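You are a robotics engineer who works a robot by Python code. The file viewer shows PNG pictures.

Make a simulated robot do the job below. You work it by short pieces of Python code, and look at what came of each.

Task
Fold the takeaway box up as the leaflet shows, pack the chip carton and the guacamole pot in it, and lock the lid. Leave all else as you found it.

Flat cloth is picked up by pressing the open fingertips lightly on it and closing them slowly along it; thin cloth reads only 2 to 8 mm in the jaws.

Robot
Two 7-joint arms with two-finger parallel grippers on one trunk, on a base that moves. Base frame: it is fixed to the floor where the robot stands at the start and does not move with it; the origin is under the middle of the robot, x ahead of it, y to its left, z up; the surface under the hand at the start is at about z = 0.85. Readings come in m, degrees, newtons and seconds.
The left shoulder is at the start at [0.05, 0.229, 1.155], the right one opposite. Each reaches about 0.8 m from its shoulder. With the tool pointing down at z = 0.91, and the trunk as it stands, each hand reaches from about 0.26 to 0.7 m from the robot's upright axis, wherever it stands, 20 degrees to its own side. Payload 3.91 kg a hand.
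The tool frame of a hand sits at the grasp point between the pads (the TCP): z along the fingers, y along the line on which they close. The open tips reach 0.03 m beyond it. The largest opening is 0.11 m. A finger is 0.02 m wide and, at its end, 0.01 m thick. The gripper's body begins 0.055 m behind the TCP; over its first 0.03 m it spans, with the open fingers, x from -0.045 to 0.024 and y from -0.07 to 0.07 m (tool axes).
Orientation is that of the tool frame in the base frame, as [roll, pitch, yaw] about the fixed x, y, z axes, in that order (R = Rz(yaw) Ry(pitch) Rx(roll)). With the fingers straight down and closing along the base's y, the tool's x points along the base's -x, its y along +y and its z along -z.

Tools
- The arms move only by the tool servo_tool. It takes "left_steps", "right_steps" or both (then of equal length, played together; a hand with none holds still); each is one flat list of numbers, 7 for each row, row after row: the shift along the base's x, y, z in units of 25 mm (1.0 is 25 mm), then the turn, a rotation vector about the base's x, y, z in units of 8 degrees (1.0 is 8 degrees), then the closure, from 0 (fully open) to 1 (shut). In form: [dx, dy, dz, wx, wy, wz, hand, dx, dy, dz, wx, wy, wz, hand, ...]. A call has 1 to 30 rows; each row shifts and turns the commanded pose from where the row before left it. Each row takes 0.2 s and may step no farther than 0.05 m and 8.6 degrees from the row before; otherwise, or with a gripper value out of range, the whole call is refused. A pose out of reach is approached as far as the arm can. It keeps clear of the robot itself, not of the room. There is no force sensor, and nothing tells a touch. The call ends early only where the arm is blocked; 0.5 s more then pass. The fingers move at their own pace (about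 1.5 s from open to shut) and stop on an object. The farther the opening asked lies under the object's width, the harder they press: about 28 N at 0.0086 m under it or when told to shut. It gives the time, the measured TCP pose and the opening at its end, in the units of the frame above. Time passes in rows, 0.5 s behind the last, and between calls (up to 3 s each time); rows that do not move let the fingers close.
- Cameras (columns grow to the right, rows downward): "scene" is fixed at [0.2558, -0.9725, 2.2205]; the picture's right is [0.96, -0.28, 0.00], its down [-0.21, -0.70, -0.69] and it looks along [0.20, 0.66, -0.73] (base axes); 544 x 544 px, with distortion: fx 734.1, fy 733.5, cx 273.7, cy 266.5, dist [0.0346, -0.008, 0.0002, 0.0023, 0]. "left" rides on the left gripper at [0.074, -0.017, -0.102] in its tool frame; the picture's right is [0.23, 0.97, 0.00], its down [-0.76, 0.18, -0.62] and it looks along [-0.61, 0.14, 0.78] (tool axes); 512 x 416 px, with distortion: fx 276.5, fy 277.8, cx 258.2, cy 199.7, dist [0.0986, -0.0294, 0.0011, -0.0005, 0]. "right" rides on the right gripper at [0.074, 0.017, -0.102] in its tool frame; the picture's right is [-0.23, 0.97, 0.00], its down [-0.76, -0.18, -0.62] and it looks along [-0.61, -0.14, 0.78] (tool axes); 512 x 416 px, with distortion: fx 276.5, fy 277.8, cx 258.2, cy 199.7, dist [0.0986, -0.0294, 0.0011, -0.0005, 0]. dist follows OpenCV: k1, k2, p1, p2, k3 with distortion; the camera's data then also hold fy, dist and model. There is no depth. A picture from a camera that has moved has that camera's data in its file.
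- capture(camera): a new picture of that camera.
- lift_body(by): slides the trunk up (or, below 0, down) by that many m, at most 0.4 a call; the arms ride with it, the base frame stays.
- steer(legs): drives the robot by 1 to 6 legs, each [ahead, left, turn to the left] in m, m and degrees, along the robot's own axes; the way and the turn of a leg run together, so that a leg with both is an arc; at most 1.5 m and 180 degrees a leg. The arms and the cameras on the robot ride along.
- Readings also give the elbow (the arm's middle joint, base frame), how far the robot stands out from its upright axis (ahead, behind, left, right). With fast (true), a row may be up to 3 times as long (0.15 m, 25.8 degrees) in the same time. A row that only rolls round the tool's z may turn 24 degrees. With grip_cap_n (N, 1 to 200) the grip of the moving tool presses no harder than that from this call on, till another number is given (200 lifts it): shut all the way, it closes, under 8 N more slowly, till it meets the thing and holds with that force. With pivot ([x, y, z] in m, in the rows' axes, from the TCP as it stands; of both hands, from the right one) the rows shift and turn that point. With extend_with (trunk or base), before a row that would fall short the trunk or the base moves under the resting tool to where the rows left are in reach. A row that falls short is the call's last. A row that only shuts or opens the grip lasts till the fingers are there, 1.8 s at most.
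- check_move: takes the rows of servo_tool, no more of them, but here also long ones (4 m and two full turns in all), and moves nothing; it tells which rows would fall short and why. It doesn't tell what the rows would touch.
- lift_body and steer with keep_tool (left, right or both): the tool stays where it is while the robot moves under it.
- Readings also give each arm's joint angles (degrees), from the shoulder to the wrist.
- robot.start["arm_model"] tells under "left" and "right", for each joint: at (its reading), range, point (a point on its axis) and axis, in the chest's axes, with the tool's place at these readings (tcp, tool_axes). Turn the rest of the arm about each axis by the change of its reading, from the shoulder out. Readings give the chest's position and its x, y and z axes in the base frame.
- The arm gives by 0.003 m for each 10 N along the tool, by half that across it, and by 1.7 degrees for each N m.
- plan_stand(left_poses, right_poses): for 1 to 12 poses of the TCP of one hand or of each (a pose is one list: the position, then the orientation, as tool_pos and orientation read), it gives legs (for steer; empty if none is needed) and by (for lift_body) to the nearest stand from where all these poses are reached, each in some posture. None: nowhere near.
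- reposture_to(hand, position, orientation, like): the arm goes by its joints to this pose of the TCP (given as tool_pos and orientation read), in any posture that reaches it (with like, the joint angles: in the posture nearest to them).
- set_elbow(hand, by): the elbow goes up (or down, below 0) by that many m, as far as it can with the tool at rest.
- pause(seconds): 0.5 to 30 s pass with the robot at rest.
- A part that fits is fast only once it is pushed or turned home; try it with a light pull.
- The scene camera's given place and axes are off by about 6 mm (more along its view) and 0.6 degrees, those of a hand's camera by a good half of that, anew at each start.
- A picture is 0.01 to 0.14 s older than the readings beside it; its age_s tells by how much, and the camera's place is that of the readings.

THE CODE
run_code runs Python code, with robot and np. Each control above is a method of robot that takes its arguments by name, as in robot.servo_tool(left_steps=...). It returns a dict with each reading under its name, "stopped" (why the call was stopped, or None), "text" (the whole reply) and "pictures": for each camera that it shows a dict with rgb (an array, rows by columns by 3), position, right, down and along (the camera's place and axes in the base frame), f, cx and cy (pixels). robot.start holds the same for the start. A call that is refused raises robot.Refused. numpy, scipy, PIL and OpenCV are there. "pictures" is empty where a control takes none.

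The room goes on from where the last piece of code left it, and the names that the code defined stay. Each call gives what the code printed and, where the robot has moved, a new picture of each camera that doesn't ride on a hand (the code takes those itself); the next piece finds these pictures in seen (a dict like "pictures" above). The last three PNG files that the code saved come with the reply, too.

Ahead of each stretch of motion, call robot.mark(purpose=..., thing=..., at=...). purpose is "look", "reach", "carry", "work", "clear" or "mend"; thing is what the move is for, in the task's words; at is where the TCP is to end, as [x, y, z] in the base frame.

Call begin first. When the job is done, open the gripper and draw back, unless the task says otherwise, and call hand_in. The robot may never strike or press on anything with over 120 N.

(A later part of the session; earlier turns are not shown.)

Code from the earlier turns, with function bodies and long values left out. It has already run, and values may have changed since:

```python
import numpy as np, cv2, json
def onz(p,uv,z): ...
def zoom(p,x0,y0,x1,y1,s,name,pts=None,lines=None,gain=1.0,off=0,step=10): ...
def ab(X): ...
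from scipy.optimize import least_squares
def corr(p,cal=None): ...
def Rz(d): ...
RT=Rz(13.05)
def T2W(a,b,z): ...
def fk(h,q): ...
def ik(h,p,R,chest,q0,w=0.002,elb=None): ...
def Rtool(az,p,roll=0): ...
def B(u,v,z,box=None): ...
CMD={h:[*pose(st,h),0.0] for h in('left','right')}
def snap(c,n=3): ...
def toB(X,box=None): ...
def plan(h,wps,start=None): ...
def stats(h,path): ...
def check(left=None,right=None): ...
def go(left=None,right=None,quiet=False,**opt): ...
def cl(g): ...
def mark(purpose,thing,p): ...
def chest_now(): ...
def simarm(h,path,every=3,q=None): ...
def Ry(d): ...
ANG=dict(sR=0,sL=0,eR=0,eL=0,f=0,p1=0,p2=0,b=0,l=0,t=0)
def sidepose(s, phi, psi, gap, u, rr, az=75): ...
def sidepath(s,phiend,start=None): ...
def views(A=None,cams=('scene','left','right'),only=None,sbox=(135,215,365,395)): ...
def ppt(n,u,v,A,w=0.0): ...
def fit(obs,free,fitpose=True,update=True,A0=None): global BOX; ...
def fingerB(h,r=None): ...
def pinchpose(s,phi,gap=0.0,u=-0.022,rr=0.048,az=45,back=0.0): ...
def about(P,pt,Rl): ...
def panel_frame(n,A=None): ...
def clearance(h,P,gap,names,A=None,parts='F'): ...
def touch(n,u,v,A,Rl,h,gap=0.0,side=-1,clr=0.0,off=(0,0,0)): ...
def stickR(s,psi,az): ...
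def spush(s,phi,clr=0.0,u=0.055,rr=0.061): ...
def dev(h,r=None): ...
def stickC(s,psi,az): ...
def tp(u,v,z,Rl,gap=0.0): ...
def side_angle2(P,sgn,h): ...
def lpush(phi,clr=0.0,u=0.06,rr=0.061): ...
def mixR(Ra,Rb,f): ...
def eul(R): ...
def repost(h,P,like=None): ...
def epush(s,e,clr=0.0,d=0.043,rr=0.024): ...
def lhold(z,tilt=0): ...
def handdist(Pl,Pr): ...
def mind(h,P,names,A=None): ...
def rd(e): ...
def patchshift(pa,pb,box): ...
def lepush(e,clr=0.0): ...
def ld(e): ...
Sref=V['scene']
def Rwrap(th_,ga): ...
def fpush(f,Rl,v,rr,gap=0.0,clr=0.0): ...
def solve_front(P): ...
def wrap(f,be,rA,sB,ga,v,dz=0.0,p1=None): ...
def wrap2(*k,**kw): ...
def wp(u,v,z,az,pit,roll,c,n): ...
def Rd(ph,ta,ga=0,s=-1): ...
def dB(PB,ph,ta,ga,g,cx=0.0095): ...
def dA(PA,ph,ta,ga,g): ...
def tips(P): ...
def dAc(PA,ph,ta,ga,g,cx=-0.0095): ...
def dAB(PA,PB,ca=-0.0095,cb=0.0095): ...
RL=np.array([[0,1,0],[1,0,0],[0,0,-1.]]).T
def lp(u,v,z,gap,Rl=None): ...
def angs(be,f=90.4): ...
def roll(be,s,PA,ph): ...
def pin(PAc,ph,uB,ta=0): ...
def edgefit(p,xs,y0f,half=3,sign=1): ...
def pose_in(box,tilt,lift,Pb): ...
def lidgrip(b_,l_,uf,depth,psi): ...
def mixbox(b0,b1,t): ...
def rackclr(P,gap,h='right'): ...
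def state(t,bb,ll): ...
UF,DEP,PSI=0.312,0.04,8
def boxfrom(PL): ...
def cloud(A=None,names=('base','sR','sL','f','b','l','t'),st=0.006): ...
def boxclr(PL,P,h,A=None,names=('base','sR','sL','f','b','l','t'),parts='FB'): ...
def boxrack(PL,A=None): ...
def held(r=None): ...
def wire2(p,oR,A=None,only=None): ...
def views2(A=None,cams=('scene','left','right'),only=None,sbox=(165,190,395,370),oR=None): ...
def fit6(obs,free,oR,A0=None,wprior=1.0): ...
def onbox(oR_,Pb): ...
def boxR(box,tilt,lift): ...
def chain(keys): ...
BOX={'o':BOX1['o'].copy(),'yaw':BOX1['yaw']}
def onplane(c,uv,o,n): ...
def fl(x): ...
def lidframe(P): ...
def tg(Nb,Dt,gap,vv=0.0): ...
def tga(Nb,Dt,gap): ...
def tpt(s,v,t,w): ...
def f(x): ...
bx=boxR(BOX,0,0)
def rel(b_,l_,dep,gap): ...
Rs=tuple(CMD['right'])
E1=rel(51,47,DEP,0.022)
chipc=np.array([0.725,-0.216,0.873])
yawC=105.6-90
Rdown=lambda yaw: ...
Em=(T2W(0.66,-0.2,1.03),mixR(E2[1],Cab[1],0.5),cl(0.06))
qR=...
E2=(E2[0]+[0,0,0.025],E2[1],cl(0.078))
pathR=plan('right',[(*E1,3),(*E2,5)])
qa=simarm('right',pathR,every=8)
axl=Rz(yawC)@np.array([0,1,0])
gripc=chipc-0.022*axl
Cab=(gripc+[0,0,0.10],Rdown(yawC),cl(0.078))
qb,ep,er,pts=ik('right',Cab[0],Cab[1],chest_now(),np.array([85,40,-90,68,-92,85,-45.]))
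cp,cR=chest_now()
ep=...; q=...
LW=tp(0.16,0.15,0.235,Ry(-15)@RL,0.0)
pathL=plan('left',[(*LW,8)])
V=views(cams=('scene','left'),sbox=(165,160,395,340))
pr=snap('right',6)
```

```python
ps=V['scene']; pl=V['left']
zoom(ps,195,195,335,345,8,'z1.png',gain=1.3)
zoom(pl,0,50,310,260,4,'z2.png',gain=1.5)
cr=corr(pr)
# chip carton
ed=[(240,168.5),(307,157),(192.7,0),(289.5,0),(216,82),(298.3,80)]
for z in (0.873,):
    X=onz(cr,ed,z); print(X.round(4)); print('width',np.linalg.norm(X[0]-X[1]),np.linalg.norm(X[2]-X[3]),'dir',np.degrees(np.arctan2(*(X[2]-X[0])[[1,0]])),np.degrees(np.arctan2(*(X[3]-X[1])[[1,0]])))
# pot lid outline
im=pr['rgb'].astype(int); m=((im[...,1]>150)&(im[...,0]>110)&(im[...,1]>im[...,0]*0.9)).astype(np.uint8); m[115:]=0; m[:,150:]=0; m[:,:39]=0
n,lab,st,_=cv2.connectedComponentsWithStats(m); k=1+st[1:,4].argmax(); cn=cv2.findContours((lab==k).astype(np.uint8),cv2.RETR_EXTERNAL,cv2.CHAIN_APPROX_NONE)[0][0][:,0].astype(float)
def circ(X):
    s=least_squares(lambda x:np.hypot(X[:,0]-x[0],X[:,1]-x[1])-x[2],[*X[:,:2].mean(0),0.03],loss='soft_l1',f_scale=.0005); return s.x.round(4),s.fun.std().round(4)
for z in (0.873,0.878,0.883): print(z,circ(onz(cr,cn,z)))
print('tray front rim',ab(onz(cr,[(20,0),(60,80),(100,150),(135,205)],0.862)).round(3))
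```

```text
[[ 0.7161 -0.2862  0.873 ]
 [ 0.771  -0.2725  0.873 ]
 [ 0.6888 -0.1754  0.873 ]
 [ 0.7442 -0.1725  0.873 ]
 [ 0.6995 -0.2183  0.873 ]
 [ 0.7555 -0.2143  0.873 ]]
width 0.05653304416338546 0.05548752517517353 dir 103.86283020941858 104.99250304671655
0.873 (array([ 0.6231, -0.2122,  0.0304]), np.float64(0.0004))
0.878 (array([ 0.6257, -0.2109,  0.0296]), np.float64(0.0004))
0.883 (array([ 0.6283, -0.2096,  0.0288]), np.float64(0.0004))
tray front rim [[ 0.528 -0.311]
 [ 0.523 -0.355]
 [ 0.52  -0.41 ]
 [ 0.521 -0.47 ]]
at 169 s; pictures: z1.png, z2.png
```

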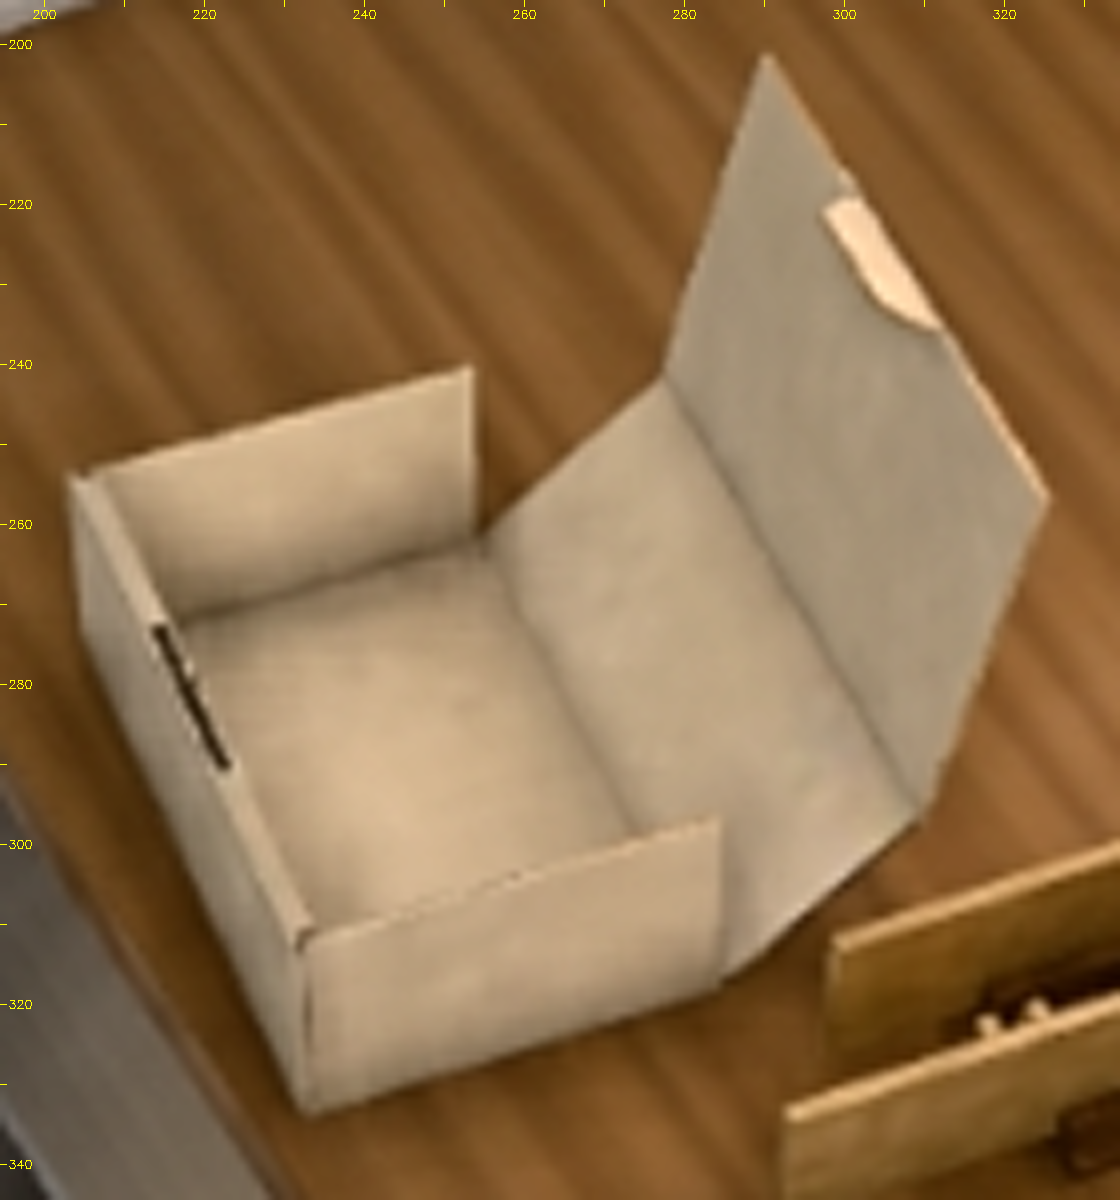

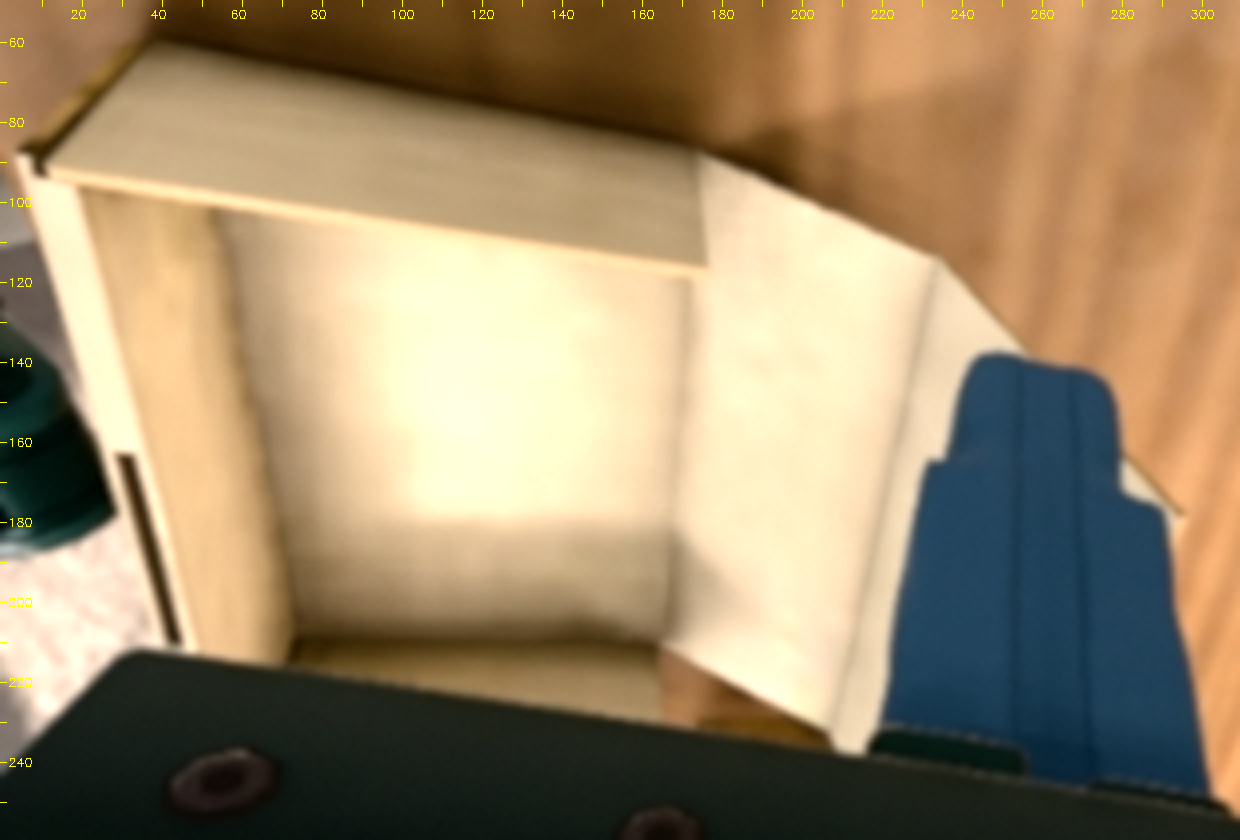

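```python
obs=[(ps,'f',-.078,.103,0,(203.5,254)),(ps,'f',0,-.103,0,(233,333.3)),(ps,'f',-.078,-.103,0,(231.7,312.5)),(ps,'sR',.131,-.181,0,(284.3,297)),(ps,'sR',.131,-.102,0,(284.5,317.3)),(ps,'sL',.131,.181,0,(253.3,240.5)),(ps,'base',.132,.102,0,(254.5,262)),
(ps,'l',.213,.103,0,(277.5,241.5)),(ps,'l',.213,-.103,0,(310.3,296)),(ps,'l',.342,.103,0,(290.3,201.4)),(ps,'l',.342,-.103,0,(325.2,256.3)),
(pl,'f',-.078,.103,0,(6,87.5)),(pl,'sL',.131,.181,0,(176.3,117.5)),(pl,'base',.132,.102,0,(174,87.3)),(pl,'l',.213,.103,0,(233.5,114)),(pl,'base',.132,-.102,0,(166,210.5)),(pl,'l',.342,.103,0,(295.3,178)),(pl,'p',-.0813,.032,-.0011,(31,163)),(pl,'p',-.0813,-.032,-.0011,(43.5,210.3))]
b,A=fit(obs,['b','l','sL','sR'],update=True,A0=dict(b=37,l=38))
cl_=corr(pl); print('slot',toB(onz(cl_,[(29,163),(33.2,163),(42,210.3),(45,210.3)],0.8525+0.078)).round(4)); print('spine edges',toB(onz(cl_,[(25.5,163),(36.3,163)],0.8525+0.078)).round(4))
print('lid far-left',toB(onplane(cl_,[(295.3,178),(233.5,114)],B(0,.103,0),Rz(BOX['yaw'])[:,1])).round(4))
cs=corr(ps); X=toB(onplane(cs,[(290.3,201.4),(277.5,241.5),(254.5,262)],B(0,.103,0),Rz(BOX['yaw'])[:,1])); print(X.round(4),np.linalg.norm(np.diff(X,axis=0),axis=1).round(4))
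X=toB(onplane(cs,[(325.2,256.3),(310.3,296),(285.3,317)],B(0,-.103,0),Rz(BOX['yaw'])[:,1])); print(X.round(4),np.linalg.norm(np.diff(X,axis=0),axis=1).round(4))
zoom(ps,335,375,425,470,11,'z1.png',gain=1.2)
```

```text
resid [ 0.2 -0.5  0.3  0.8  0.1  0.3  0.7 -0.4 -0.1  0.6  0.5 -0.4  0.1 -0.6 -0.1 -0.5 -0.4  1.  -0.2 -0.3  0.1  0.3 -0.7 -0.   0.5  0.1  0.3 -0.2  0.2
 -0.6 -0.4  0.2  0.1  0.1 -0.3 -0.2  0.1  0.6]
box T [0.5065 0.0891 0.8525] yaw -8.0 {'b': 37.9, 'l': 37.2, 'sL': 91.2, 'sR': 88.9}
slot [[ 0.0016  0.0314  0.078 ]
 [ 0.0048  0.0317  0.078 ]
 [ 0.0017 -0.0305  0.078 ]
 [ 0.0043 -0.0304  0.078 ]]
spine edges [[-0.001   0.0311  0.078 ]
 [ 0.0072  0.032   0.078 ]]
lid far-left [[0.2291 0.103  0.173 ]
 [0.1947 0.103  0.0525]]
[[ 0.2297  0.103   0.1721]
 [ 0.1963  0.103   0.0468]
 [ 0.1321  0.103  -0.0041]] [0.1297 0.0819]
[[ 0.229  -0.103   0.1744]
 [ 0.1968 -0.103   0.0518]
 [ 0.133  -0.103   0.0024]] [0.1268 0.0807]
at 169 s; pictures: z1.png
```

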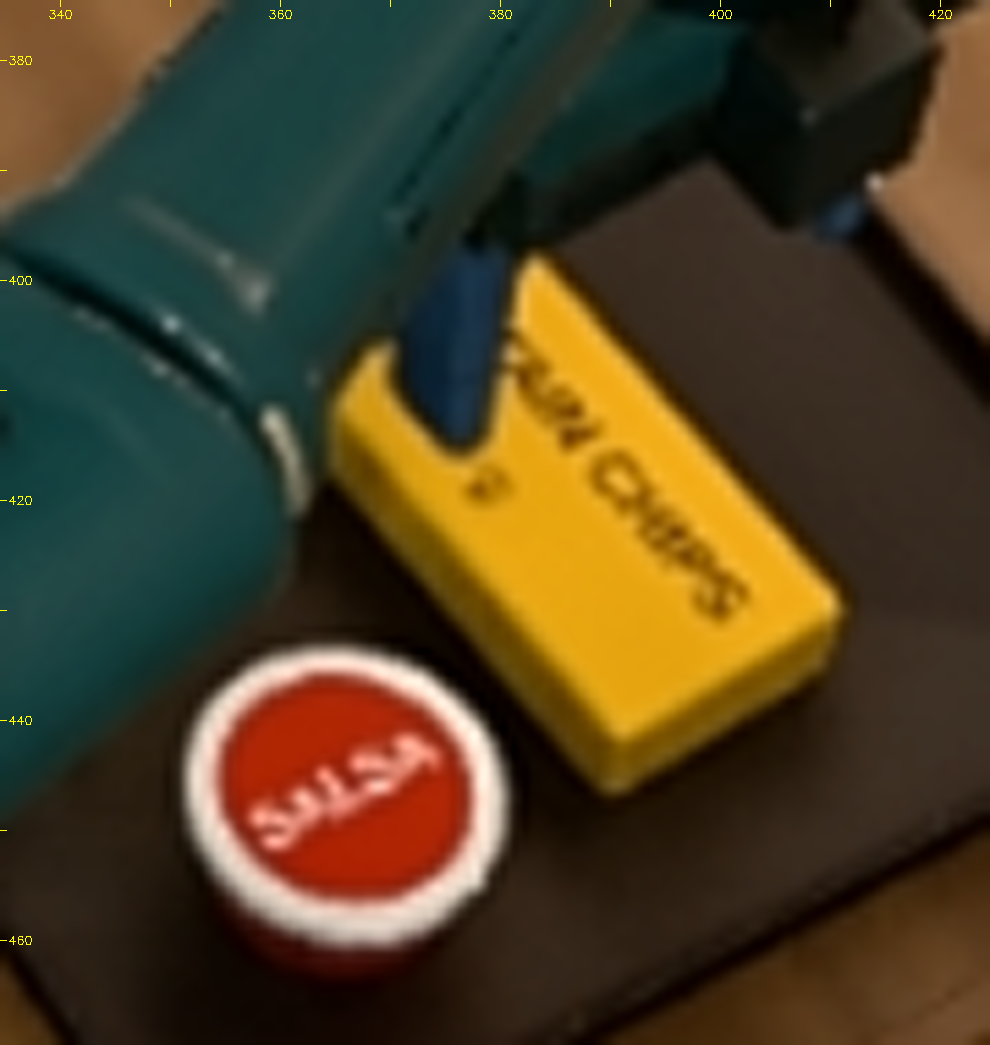

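```python
yawC=14.8; axl=Rz(yawC)@np.array([0,1,0]); chipc=np.array([0.7255,-0.2165,0.873]); OFF=0.019
gripc=chipc-OFF*axl; G0=(np.array([gripc[0],gripc[1],0.8875]),Rdown(yawC),cl(0.072)); print(G0[0])
pathD=plan('right',[(*G0,5)]); G1=(G0[0],G0[1],cl(0.044)); pathD+=[G1,G1,G1]
mark('reach','chip carton',G0[0])
r=go(right=pathD,grip_cap_n=10)
if 0.048<r['right_finger_gap']<0.06:
    C1=(G0[0]+[-0.012,0.02,0.075],G0[1],G1[2]); C2=(T2W(0.605,-0.17,1.005),mixR(G0[1],Rz(BOX['yaw'])@RL,0.55),G1[2]); C3=lp(0.068,0.004,0.105,0.044)
    pathC=plan('right',[(*C1,4),(*C2,6),(*C3,7)]); t=check(right=pathC); simarm('right',pathC,every=6); print(min(handdist(CMD['left'],P) for P in pathC))
```

```text
[ 0.7304 -0.2349  0.8875]
left [0.6096 0.3708 1.1171] dev mm [-1.5 -0.   0.6] deg [-0.1 -0.1 -0.2] gap 0.0 q [104.0, 24.0, -88.1, 48.9, 91.7, -89.3, -77.9] elbowT [0.346 0.305 1.225]
right [ 0.7289 -0.2346  0.8881] dev mm [-1.5  0.3  0.6] deg [-0.1  0.2 -0.1] gap 0.0549 q [81.1, 49.5, -89.5, 64.7, -92.6, 82.0, -69.2] elbowT [ 0.376 -0.484  1.122]
t 173.0 chest [0.0744, -0.0545, 1.1536] [0.0729, -0.058, 20.0]
right (17, np.float64(0.045), np.float64(1.19))
every row is in reach
5 [ 90.  49. -87.  77. -90.  93. -56.] err 0.000 0.0 elb [ 0.383 -0.482  1.156] wr [ 0.639 -0.327  1.173]
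11 [ 92.  21. -87.  78. -89.  95. -21.] err 0.000 0.0 elb [ 0.443 -0.348  1.167] wr [ 0.593 -0.089  1.192]
16 [ 92. -11. -88.  47. -90.  93. -18.] err 0.000 0.0 elb [ 0.427 -0.178  1.164] wr [0.574 0.084 1.177]
0.034573374072487235
at 173 s; pictures: scene
```

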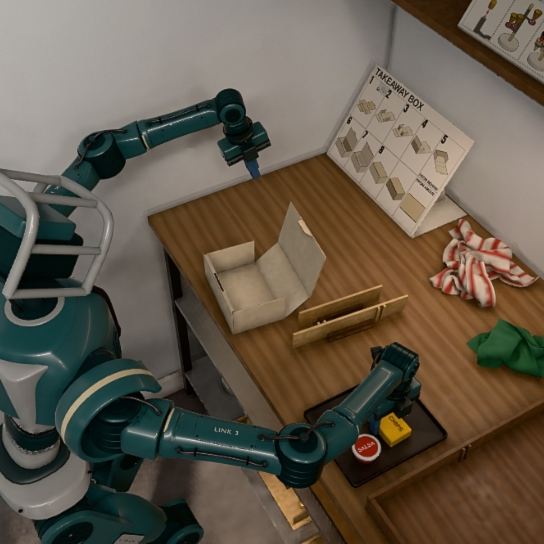

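```python
mark('carry','chip carton',C3[0])
r=go(right=pathC)
V=views(sbox=(165,160,395,340))
```

```text
left [0.61   0.3716 1.1151] dev mm [-1.1  0.8 -1.4] deg [-0.1 -0.1 -0.2] gap 0.0 q [104.1, 23.9, -88.0, 48.6, 91.7, -89.5, -78.0] elbowT [0.347 0.304 1.224]
right [0.5403 0.2113 0.9876] dev mm [-0.4  0.2  0.1] deg [0.2 0.3 0.2] gap 0.0548 q [91.8, -10.9, -87.5, 46.1, -89.9, 92.8, -18.2] elbowT [ 0.425 -0.176  1.162]
t 176.9 chest [0.0736, -0.0552, 1.1524] [0.0729, -0.058, 20.0]
at 177 s; pictures: scene, v_s.png, v_l.png, v_r.png
```

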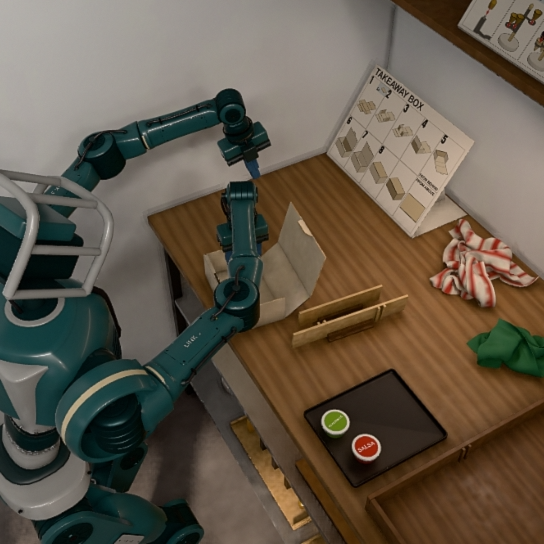

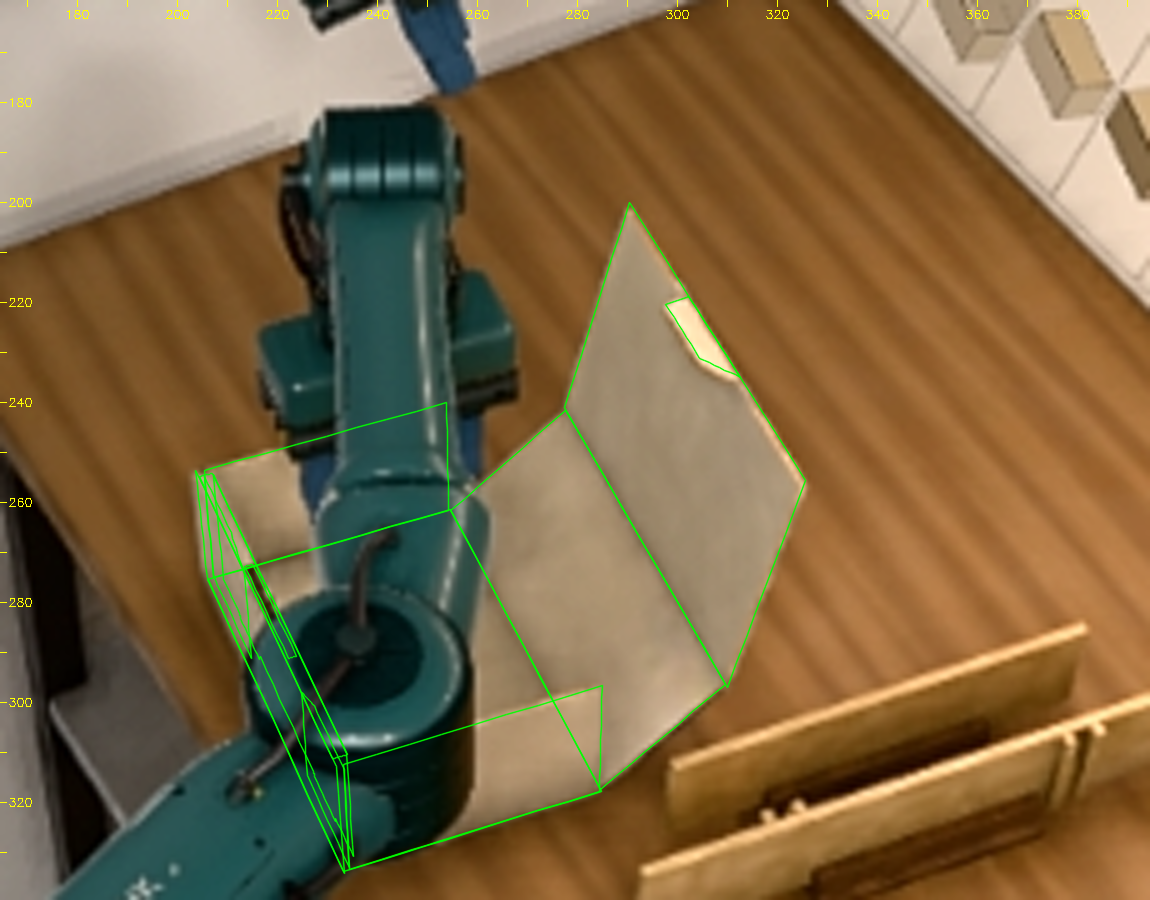

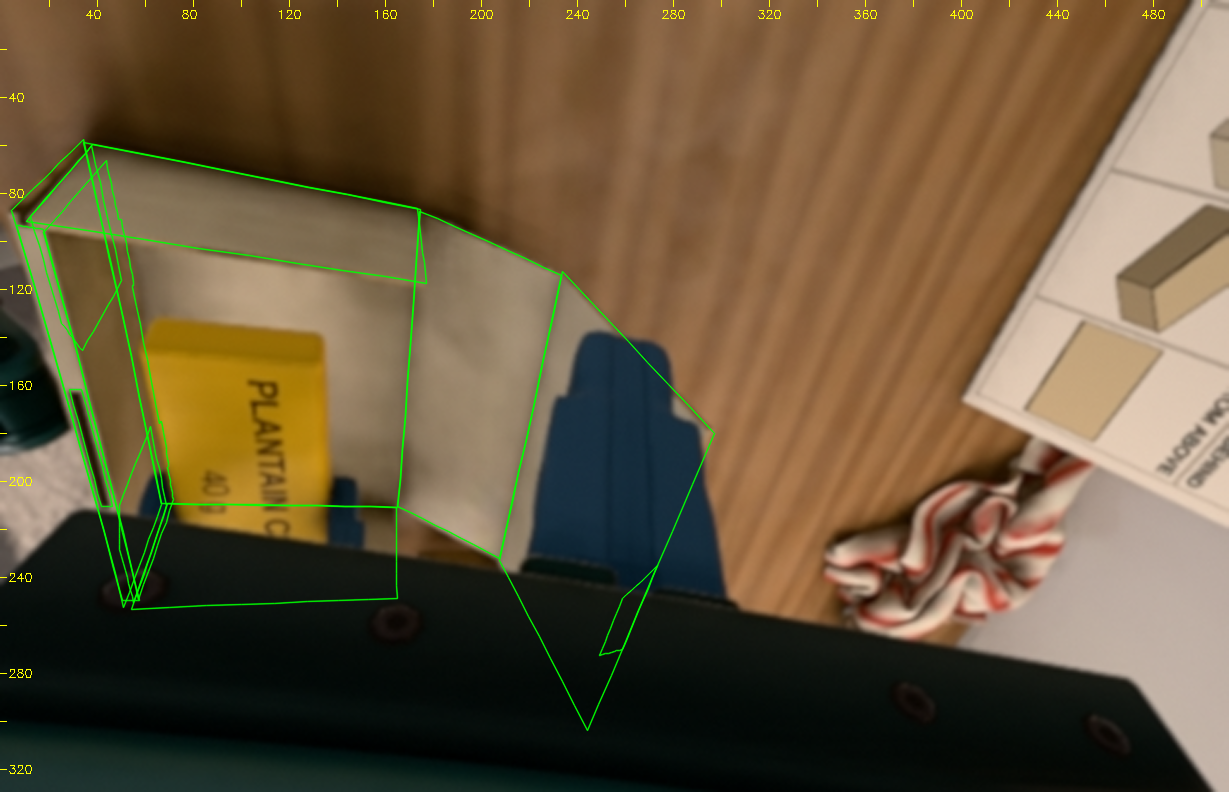

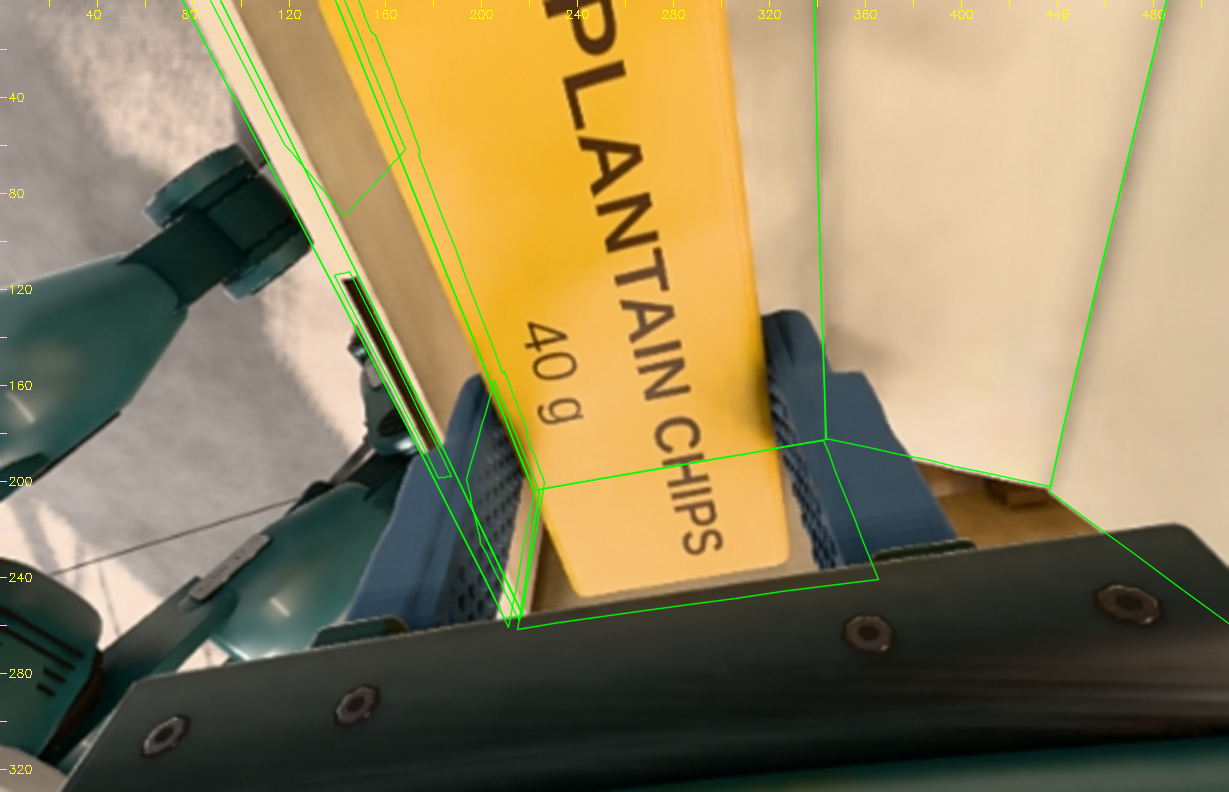

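```python
cl_=corr(V['left']); cr=corr(V['right'])
for zt in (0.118,0.121,0.124):
    print(zt,'left top',toB(onz(cl_,[(62,145),(134,150.5)],0.8525+zt)).round(4)[:,:2].tolist(),'left bottom',toB(onz(cl_,[(64,132.3),(132,138)],0.8525+zt-0.02)).round(4)[:,:2].tolist(),'right top',toB(onz(cr,[(241,248),(326,234)],0.8525+zt)).round(4)[:,:2].tolist())
print(fingerB('right').mean(0))
```

```text
0.118 left top [[0.0413, 0.0799], [0.0936, 0.0816]] left bottom [[0.039, 0.0803], [0.0909, 0.0825]] right top [[0.0435, -0.0485], [0.0966, -0.0471]]
0.121 left top [[0.0422, 0.0818], [0.0937, 0.0834]] left bottom [[0.0398, 0.0821], [0.0911, 0.0843]] right top [[0.0445, -0.0453], [0.0963, -0.0439]]
0.124 left top [[0.043, 0.0837], [0.0939, 0.0853]] left bottom [[0.0405, 0.0838], [0.0913, 0.086]] right top [[0.0455, -0.0421], [0.096, -0.0407]]
[0.0675 0.0043 0.1051]
at 177 s; pictures: none, as the robot has not moved
```

```python
D1=lp(0.069,0.009,0.055,0.044); D2=lp(0.069,0.0175,0.014,0.044); D3=lp(0.069,0.018,0.0045,0.044)
pathP=plan('right',[(*D1,3),(*D2,3),(*D3,2)])
D4=lp(0.069,0.018,0.0045,0.065); pathP+=[D4]
t=check(right=pathP); simarm('right',pathP,every=9)
print(clearance('right',D4,0.065,['i','b']),clearance('right',D4,0.065,['i','p','sL','b','l'],parts='B'))
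if 'every row' in t:
    mark('carry','chip carton',D3[0])
    r=go(right=pathP)
    V=views(cams=('left','right'))
```

```text
right (9, np.float64(0.019), np.float64(0.0))
every row is in reach
8 [ 82. -16. -93.  36. -94.  84. -22.] err 0.000 0.0 elb [ 0.411 -0.151  1.111] wr [0.577 0.097 1.077]
{'i': (0.0099, [-0.084, 0.023, -0.01]), 'b': (0.0217, [0.119, 0.028, 0.017])} {'i': (0.0127, [-0.073, -0.027, -0.002]), 'p': (0.0125, [-0.077, -0.027, -0.013]), 'sL': (0.0492, [0.066, 0.23, 0.007]), 'b': (0.0671, [0.193, -0.007, 0.067]), 'l': (0.0655, [0.238, -0.007, 0.066])}
left [0.61   0.3716 1.1151] dev mm [-1.1  0.8 -1.4] deg [-0.1 -0.1 -0.2] gap 0.0 q [104.1, 23.9, -88.0, 48.6, 91.7, -89.5, -78.0] elbowT [0.349 0.303 1.223]
right [0.5405 0.2252 0.886 ] dev mm [ 0.1  0.1 -1. ] deg [ 0.  -0.1 -0.1] gap 0.0647 q [82.2, -16.2, -92.7, 36.3, -94.1, 83.7, -22.0] elbowT [ 0.413 -0.151  1.112]
t 179.0 chest [0.0734, -0.0551, 1.1524] [0.0729, -0.058, 20.0]
at 179 s; pictures: scene, v_l.png, v_r.png
```

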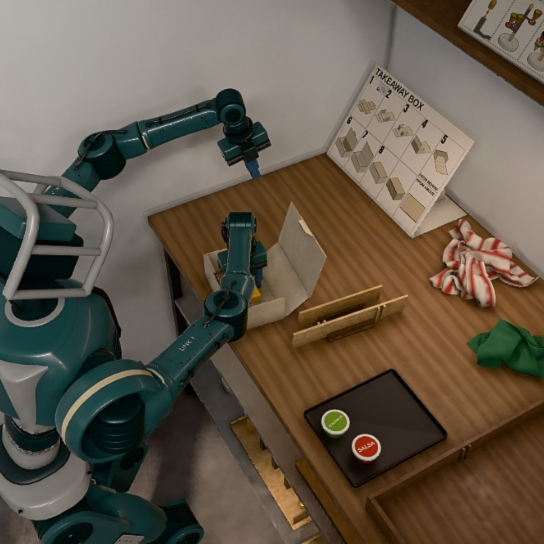

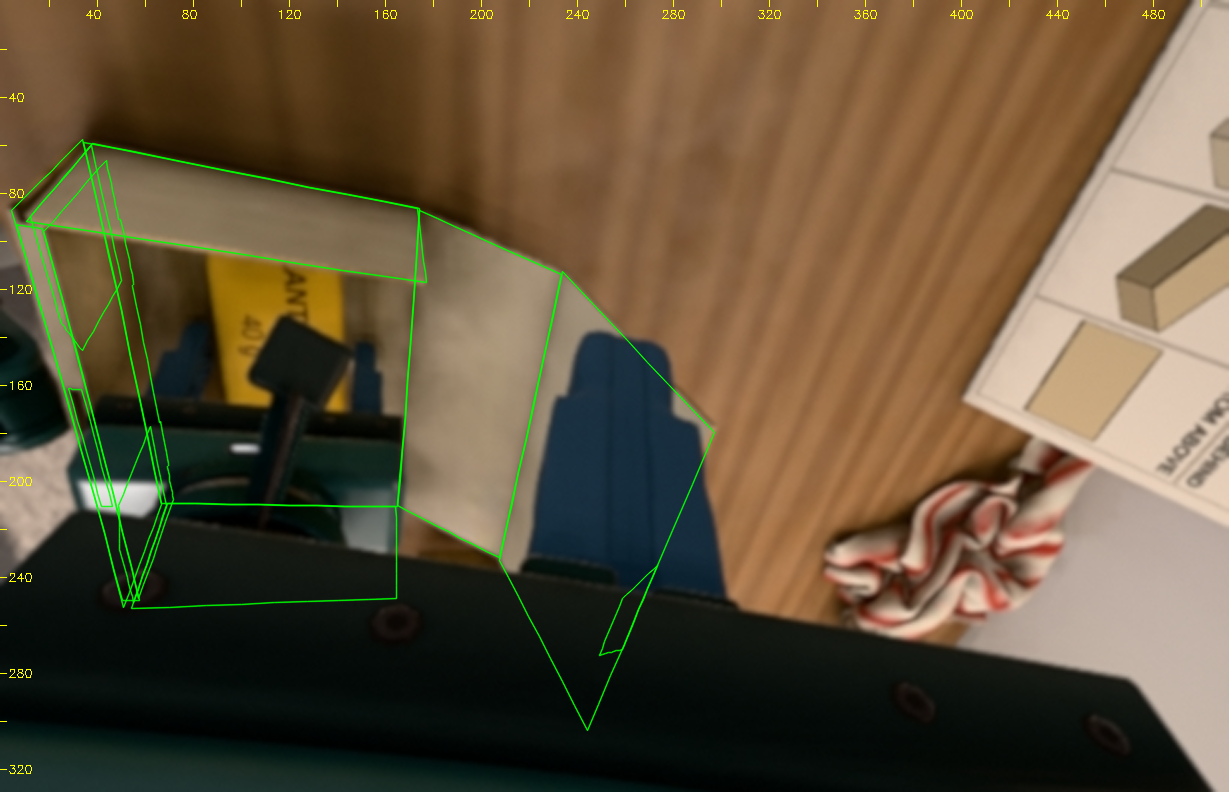

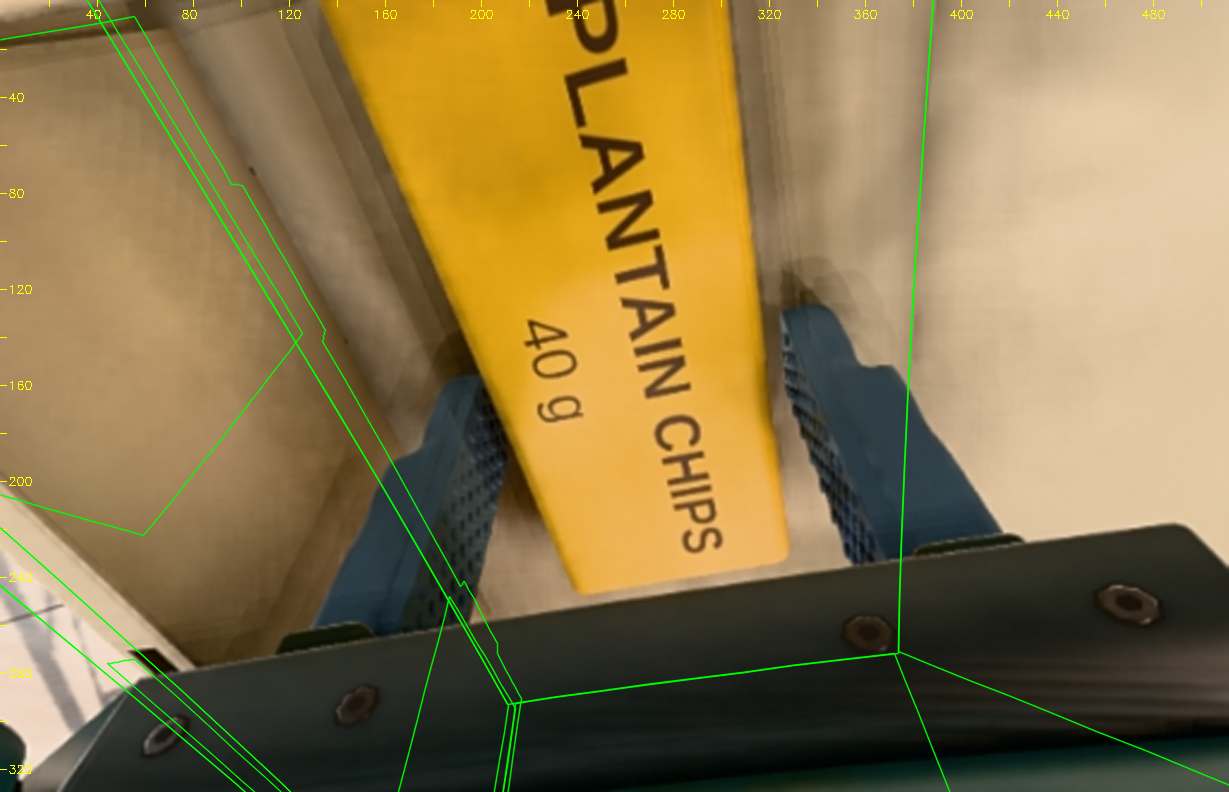

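```python
potc=np.array([0.623,-0.2102,0.878]); yawP=18
U1=lp(0.071,0.008,0.10,0.066); U2=(T2W(0.56,-0.12,1.0),Rdown(11),cl(0.074)); PA_=(potc+[0,0,0.075],Rdown(yawP),cl(0.078))
pathR=plan('right',[(*U1,4),(*U2,5),(*PA_,7)]); print(stats('right',pathR),[mind('right',P,['sR','i','l','b']) for P in pathR[:9]],min(rackclr(P,.075)[0] for P in pathR))
mark('reach','guacamole pot',PA_[0])
r=go(right=pathR)
pr=snap('right',6); zoom(pr,0,0,512,330,2.4,'v_r.png',step=20); ps=snap('scene',5); pl=snap('left',4)
zoom(pl,0,50,310,260,4,'z2.png',gain=1.3)
```

```text
(16, np.float64(0.053), np.float64(1.56)) [0.012, 0.016, 0.022, 0.032, 0.037, 0.041, 0.036, 0.054, 0.09] 0.055
Traceback (most recent call last):
  File "code133", line 5, in <module>
    r=go(right=pathR)
  File "code11", line 37, in go
    r=robot.servo_tool(**kw,**opt)
Refused: row 7 steps farther than a row can; nothing moved
at 179 s; pictures: scene
```

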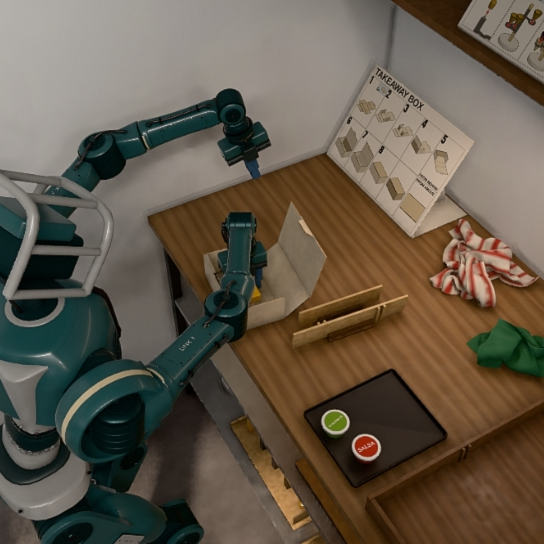

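```python
pathR=plan('right',[(*U1,4),(*U2,6),(*PA_,7)]); print(stats('right',pathR))
mark('reach','guacamole pot',PA_[0])
r=go(right=pathR)
pr=snap('right',6); zoom(pr,0,0,512,330,2.4,'v_r.png',step=20); ps=snap('scene',5); pl=snap('left',4)
zoom(pl,0,50,310,260,4,'z2.png',gain=1.3)
```

```text
(17, np.float64(0.0441), np.float64(1.3))
left [0.6099 0.3716 1.1152] dev mm [-1.2  0.8 -1.3] deg [-0.1 -0.1 -0.2] gap 0.0 q [103.8, 24.1, -88.1, 49.2, 91.6, -89.1, -77.7] elbowT [0.347 0.305 1.226]
right [ 0.6228 -0.2097  0.9522] dev mm [-0.2  0.5 -0.8] deg [-0.2 -0.2  0.2] gap 0.0803 q [85.4, 62.7, -86.5, 99.1, -92.2, 89.8, -51.7] elbowT [ 0.327 -0.539  1.147]
t 183.1 chest [0.0739, -0.0561, 1.1559] [0.0729, -0.058, 20.0]
at 183 s; pictures: scene, v_r.png, z2.png
```

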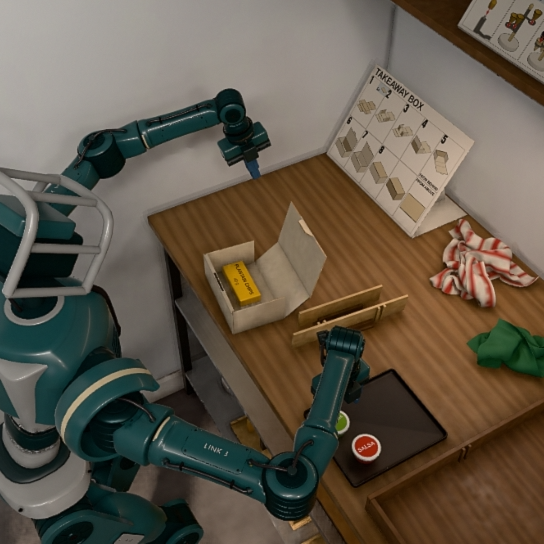

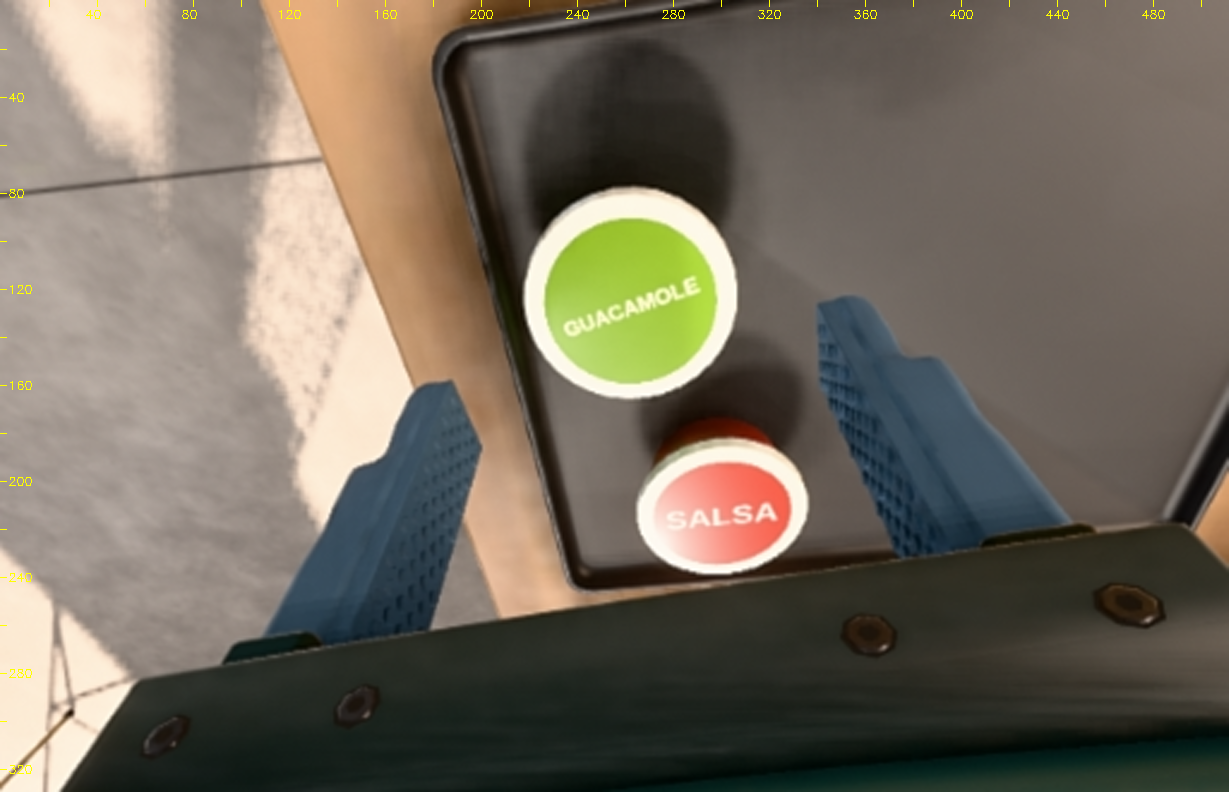

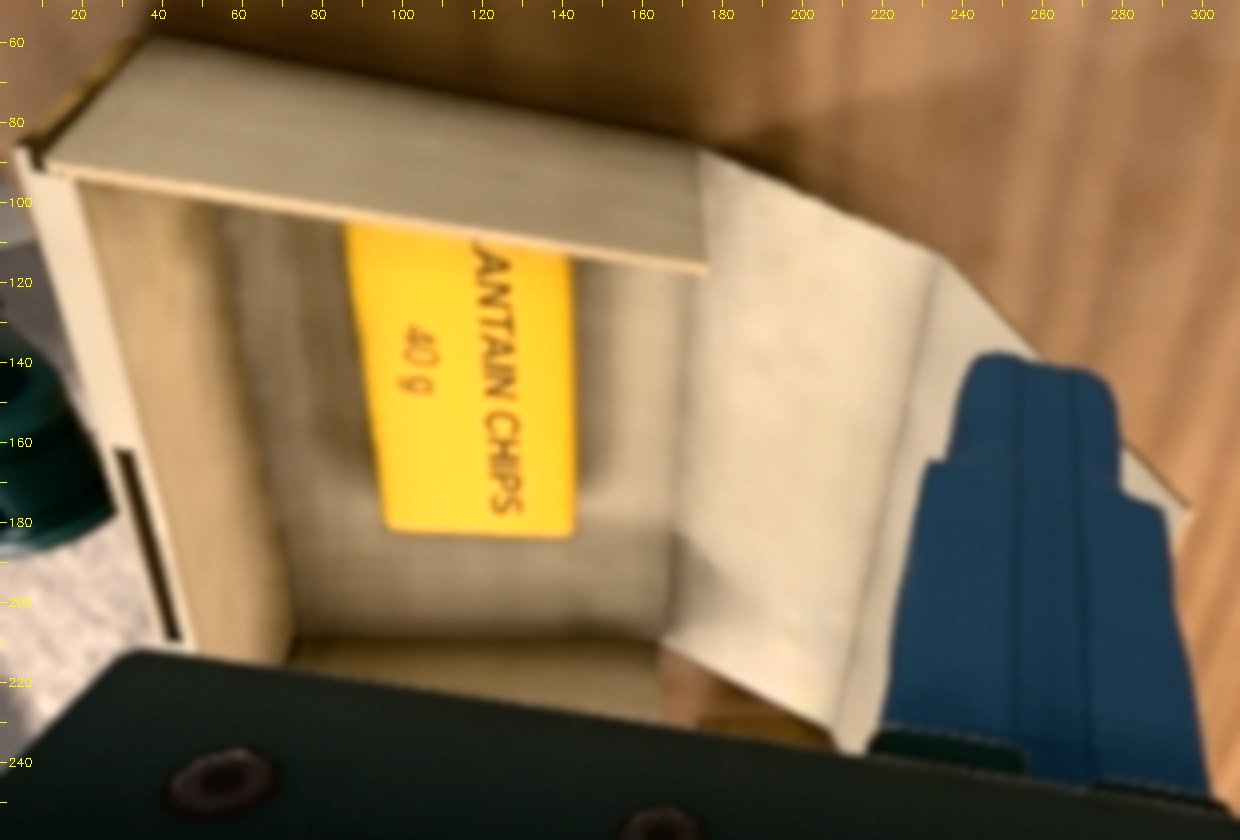

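```python
cr=corr(pr); im=pr['rgb'].astype(int); m=((im[...,1]>170)).astype(np.uint8); m[170:]=0; m[:70]=0; m[:,:214]=0; m[:,312:]=0
n,lab,st,_=cv2.connectedComponentsWithStats(m); k=1+st[1:,4].argmax(); cn2=cv2.findContours((lab==k).astype(np.uint8),cv2.RETR_EXTERNAL,cv2.CHAIN_APPROX_NONE)[0][0][:,0].astype(float)
for z in (0.873,0.878,0.883,0.888): print(z,circ(onz(cr,cn2[cn2[:,1]>100],z)))
# rim of the tray: left front corner in this picture and in the scene picture
cs=corr(ps); p0=snap('scene',1)
for z in (0.855,0.86,0.865,0.87): print(z,'rim here',ab(onz(cr,[(181,35),(200,110),(221,180),(236,238)],z)).round(4)[:,0],'scene',ab(onz(corr(Sref),[(305.5,412),(331,450),(356,486)],z)).round(4)[:,0])
print('carton right end',toB(onz(corr(pl),[(96,182),(143,183.5)],0.8525+0.021)).round(4), toB(onz(cs,[(240,300),(260.5,293)],0.8525+0.021)).round(4))
zoom(Sref,295,395,385,495,9,'z1.png',gain=1.6); zoom(ps,200,235,300,340,9,'z2.png',gain=1.2)
```

```text
0.873 (array([ 0.6247, -0.2133,  0.0299]), np.float64(0.0002))
0.878 (array([ 0.6245, -0.2111,  0.0291]), np.float64(0.0002))
0.883 (array([ 0.6242, -0.2088,  0.0283]), np.float64(0.0002))
0.888 (array([ 0.6239, -0.2066,  0.0274]), np.float64(0.0002))
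0.855 rim here [0.5178 0.5166 0.518  0.5175] scene [0.5263 0.5241 0.5235]
0.86 rim here [0.5191 0.5179 0.5193 0.5188] scene [0.5245 0.5223 0.5217]
0.865 rim here [0.5204 0.5192 0.5205 0.5201] scene [0.5227 0.5205 0.5199]
0.87 rim here [0.5217 0.5206 0.5218 0.5214] scene [0.5209 0.5187 0.5181]
carton right end [[ 0.0434 -0.0323  0.021 ]
 [ 0.0987 -0.0306  0.021 ]] [[ 0.0455 -0.0268  0.021 ]
 [ 0.0999 -0.0241  0.021 ]]
at 183 s; pictures: z1.png, z2.png
```

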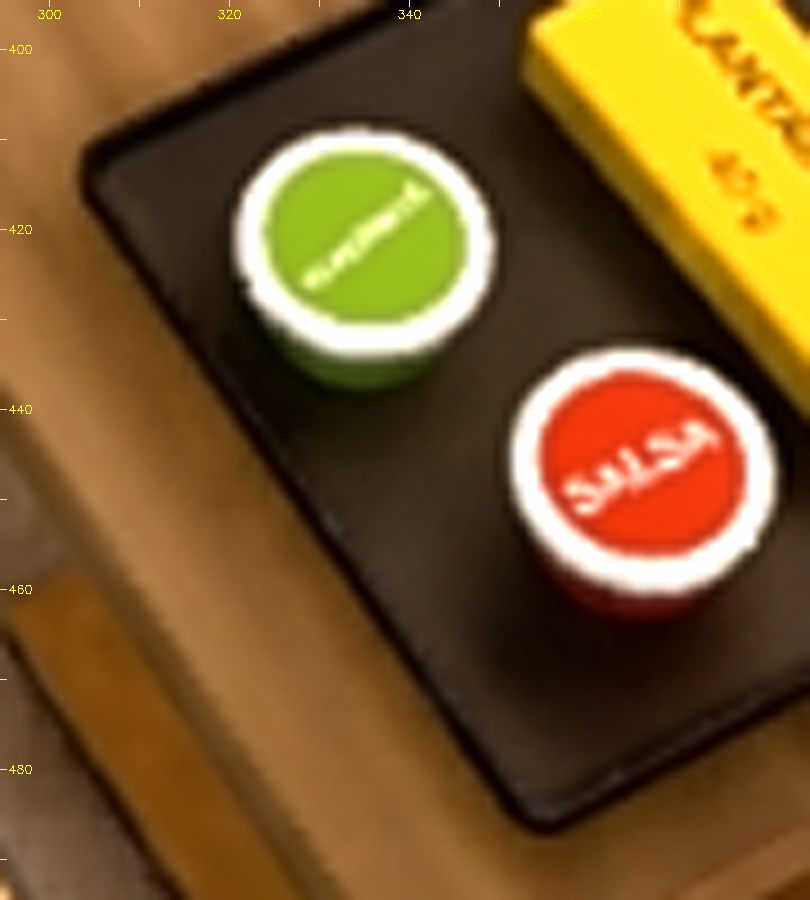

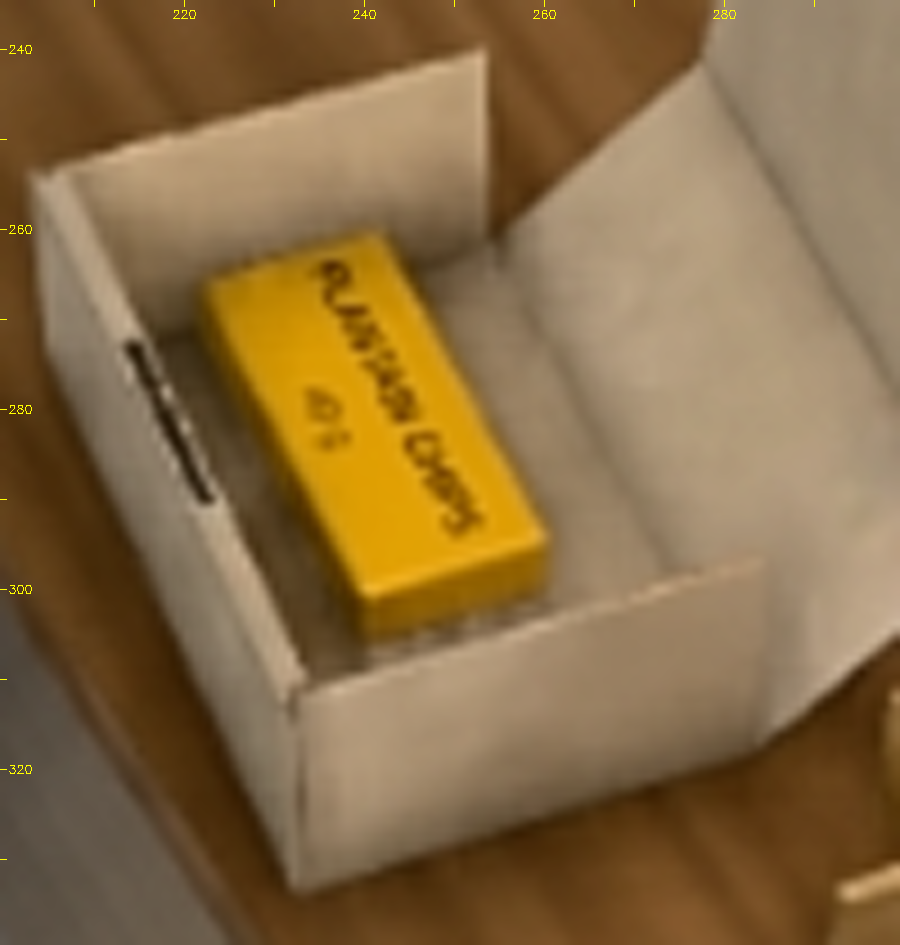

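```python
potc=np.array([0.6222,-0.2112,0.877]); G0=(np.array([potc[0],potc[1],0.8985]),Rdown(yawP),cl(0.074)); G1=(G0[0],G0[1],cl(0.048))
pathD=plan('right',[(*G0,4)])+[G1,G1,G1]
mark('reach','guacamole pot',G0[0])
r=go(right=pathD,grip_cap_n=8)
pr=snap('right',4); zoom(pr,0,0,512,330,2.4,'v_r.png',step=20)
C1=(G0[0]+[-0.004,0.016,0.06],G0[1],G1[2]); C2=(T2W(0.562,-0.14,1.0),Rdown(11),G1[2]); C3=lp(0.078,-0.0655,0.112,0.048)
pathC=plan('right',[(*C1,4),(*C2,6),(*C3,6)]); print(stats('right',pathC))
```

```text
left [0.61   0.3717 1.1151] dev mm [-1.1  0.9 -1.4] deg [-0.1 -0.1 -0.2] gap 0.0 q [103.8, 24.1, -88.1, 49.2, 91.6, -89.1, -77.7] elbowT [0.347 0.305 1.226]
right [ 0.6238 -0.2116  0.8987] dev mm [ 1.6 -0.4  0.2] deg [-0.2  0.   0.2] gap 0.0579 q [79.6, 62.0, -88.5, 97.8, -95.9, 83.2, -52.0] elbowT [ 0.331 -0.533  1.126]
t 186.0 chest [0.0739, -0.056, 1.1559] [0.0729, -0.058, 20.0]
(16, np.float64(0.0403), np.float64(1.54))
at 186 s; pictures: scene, v_r.png
```

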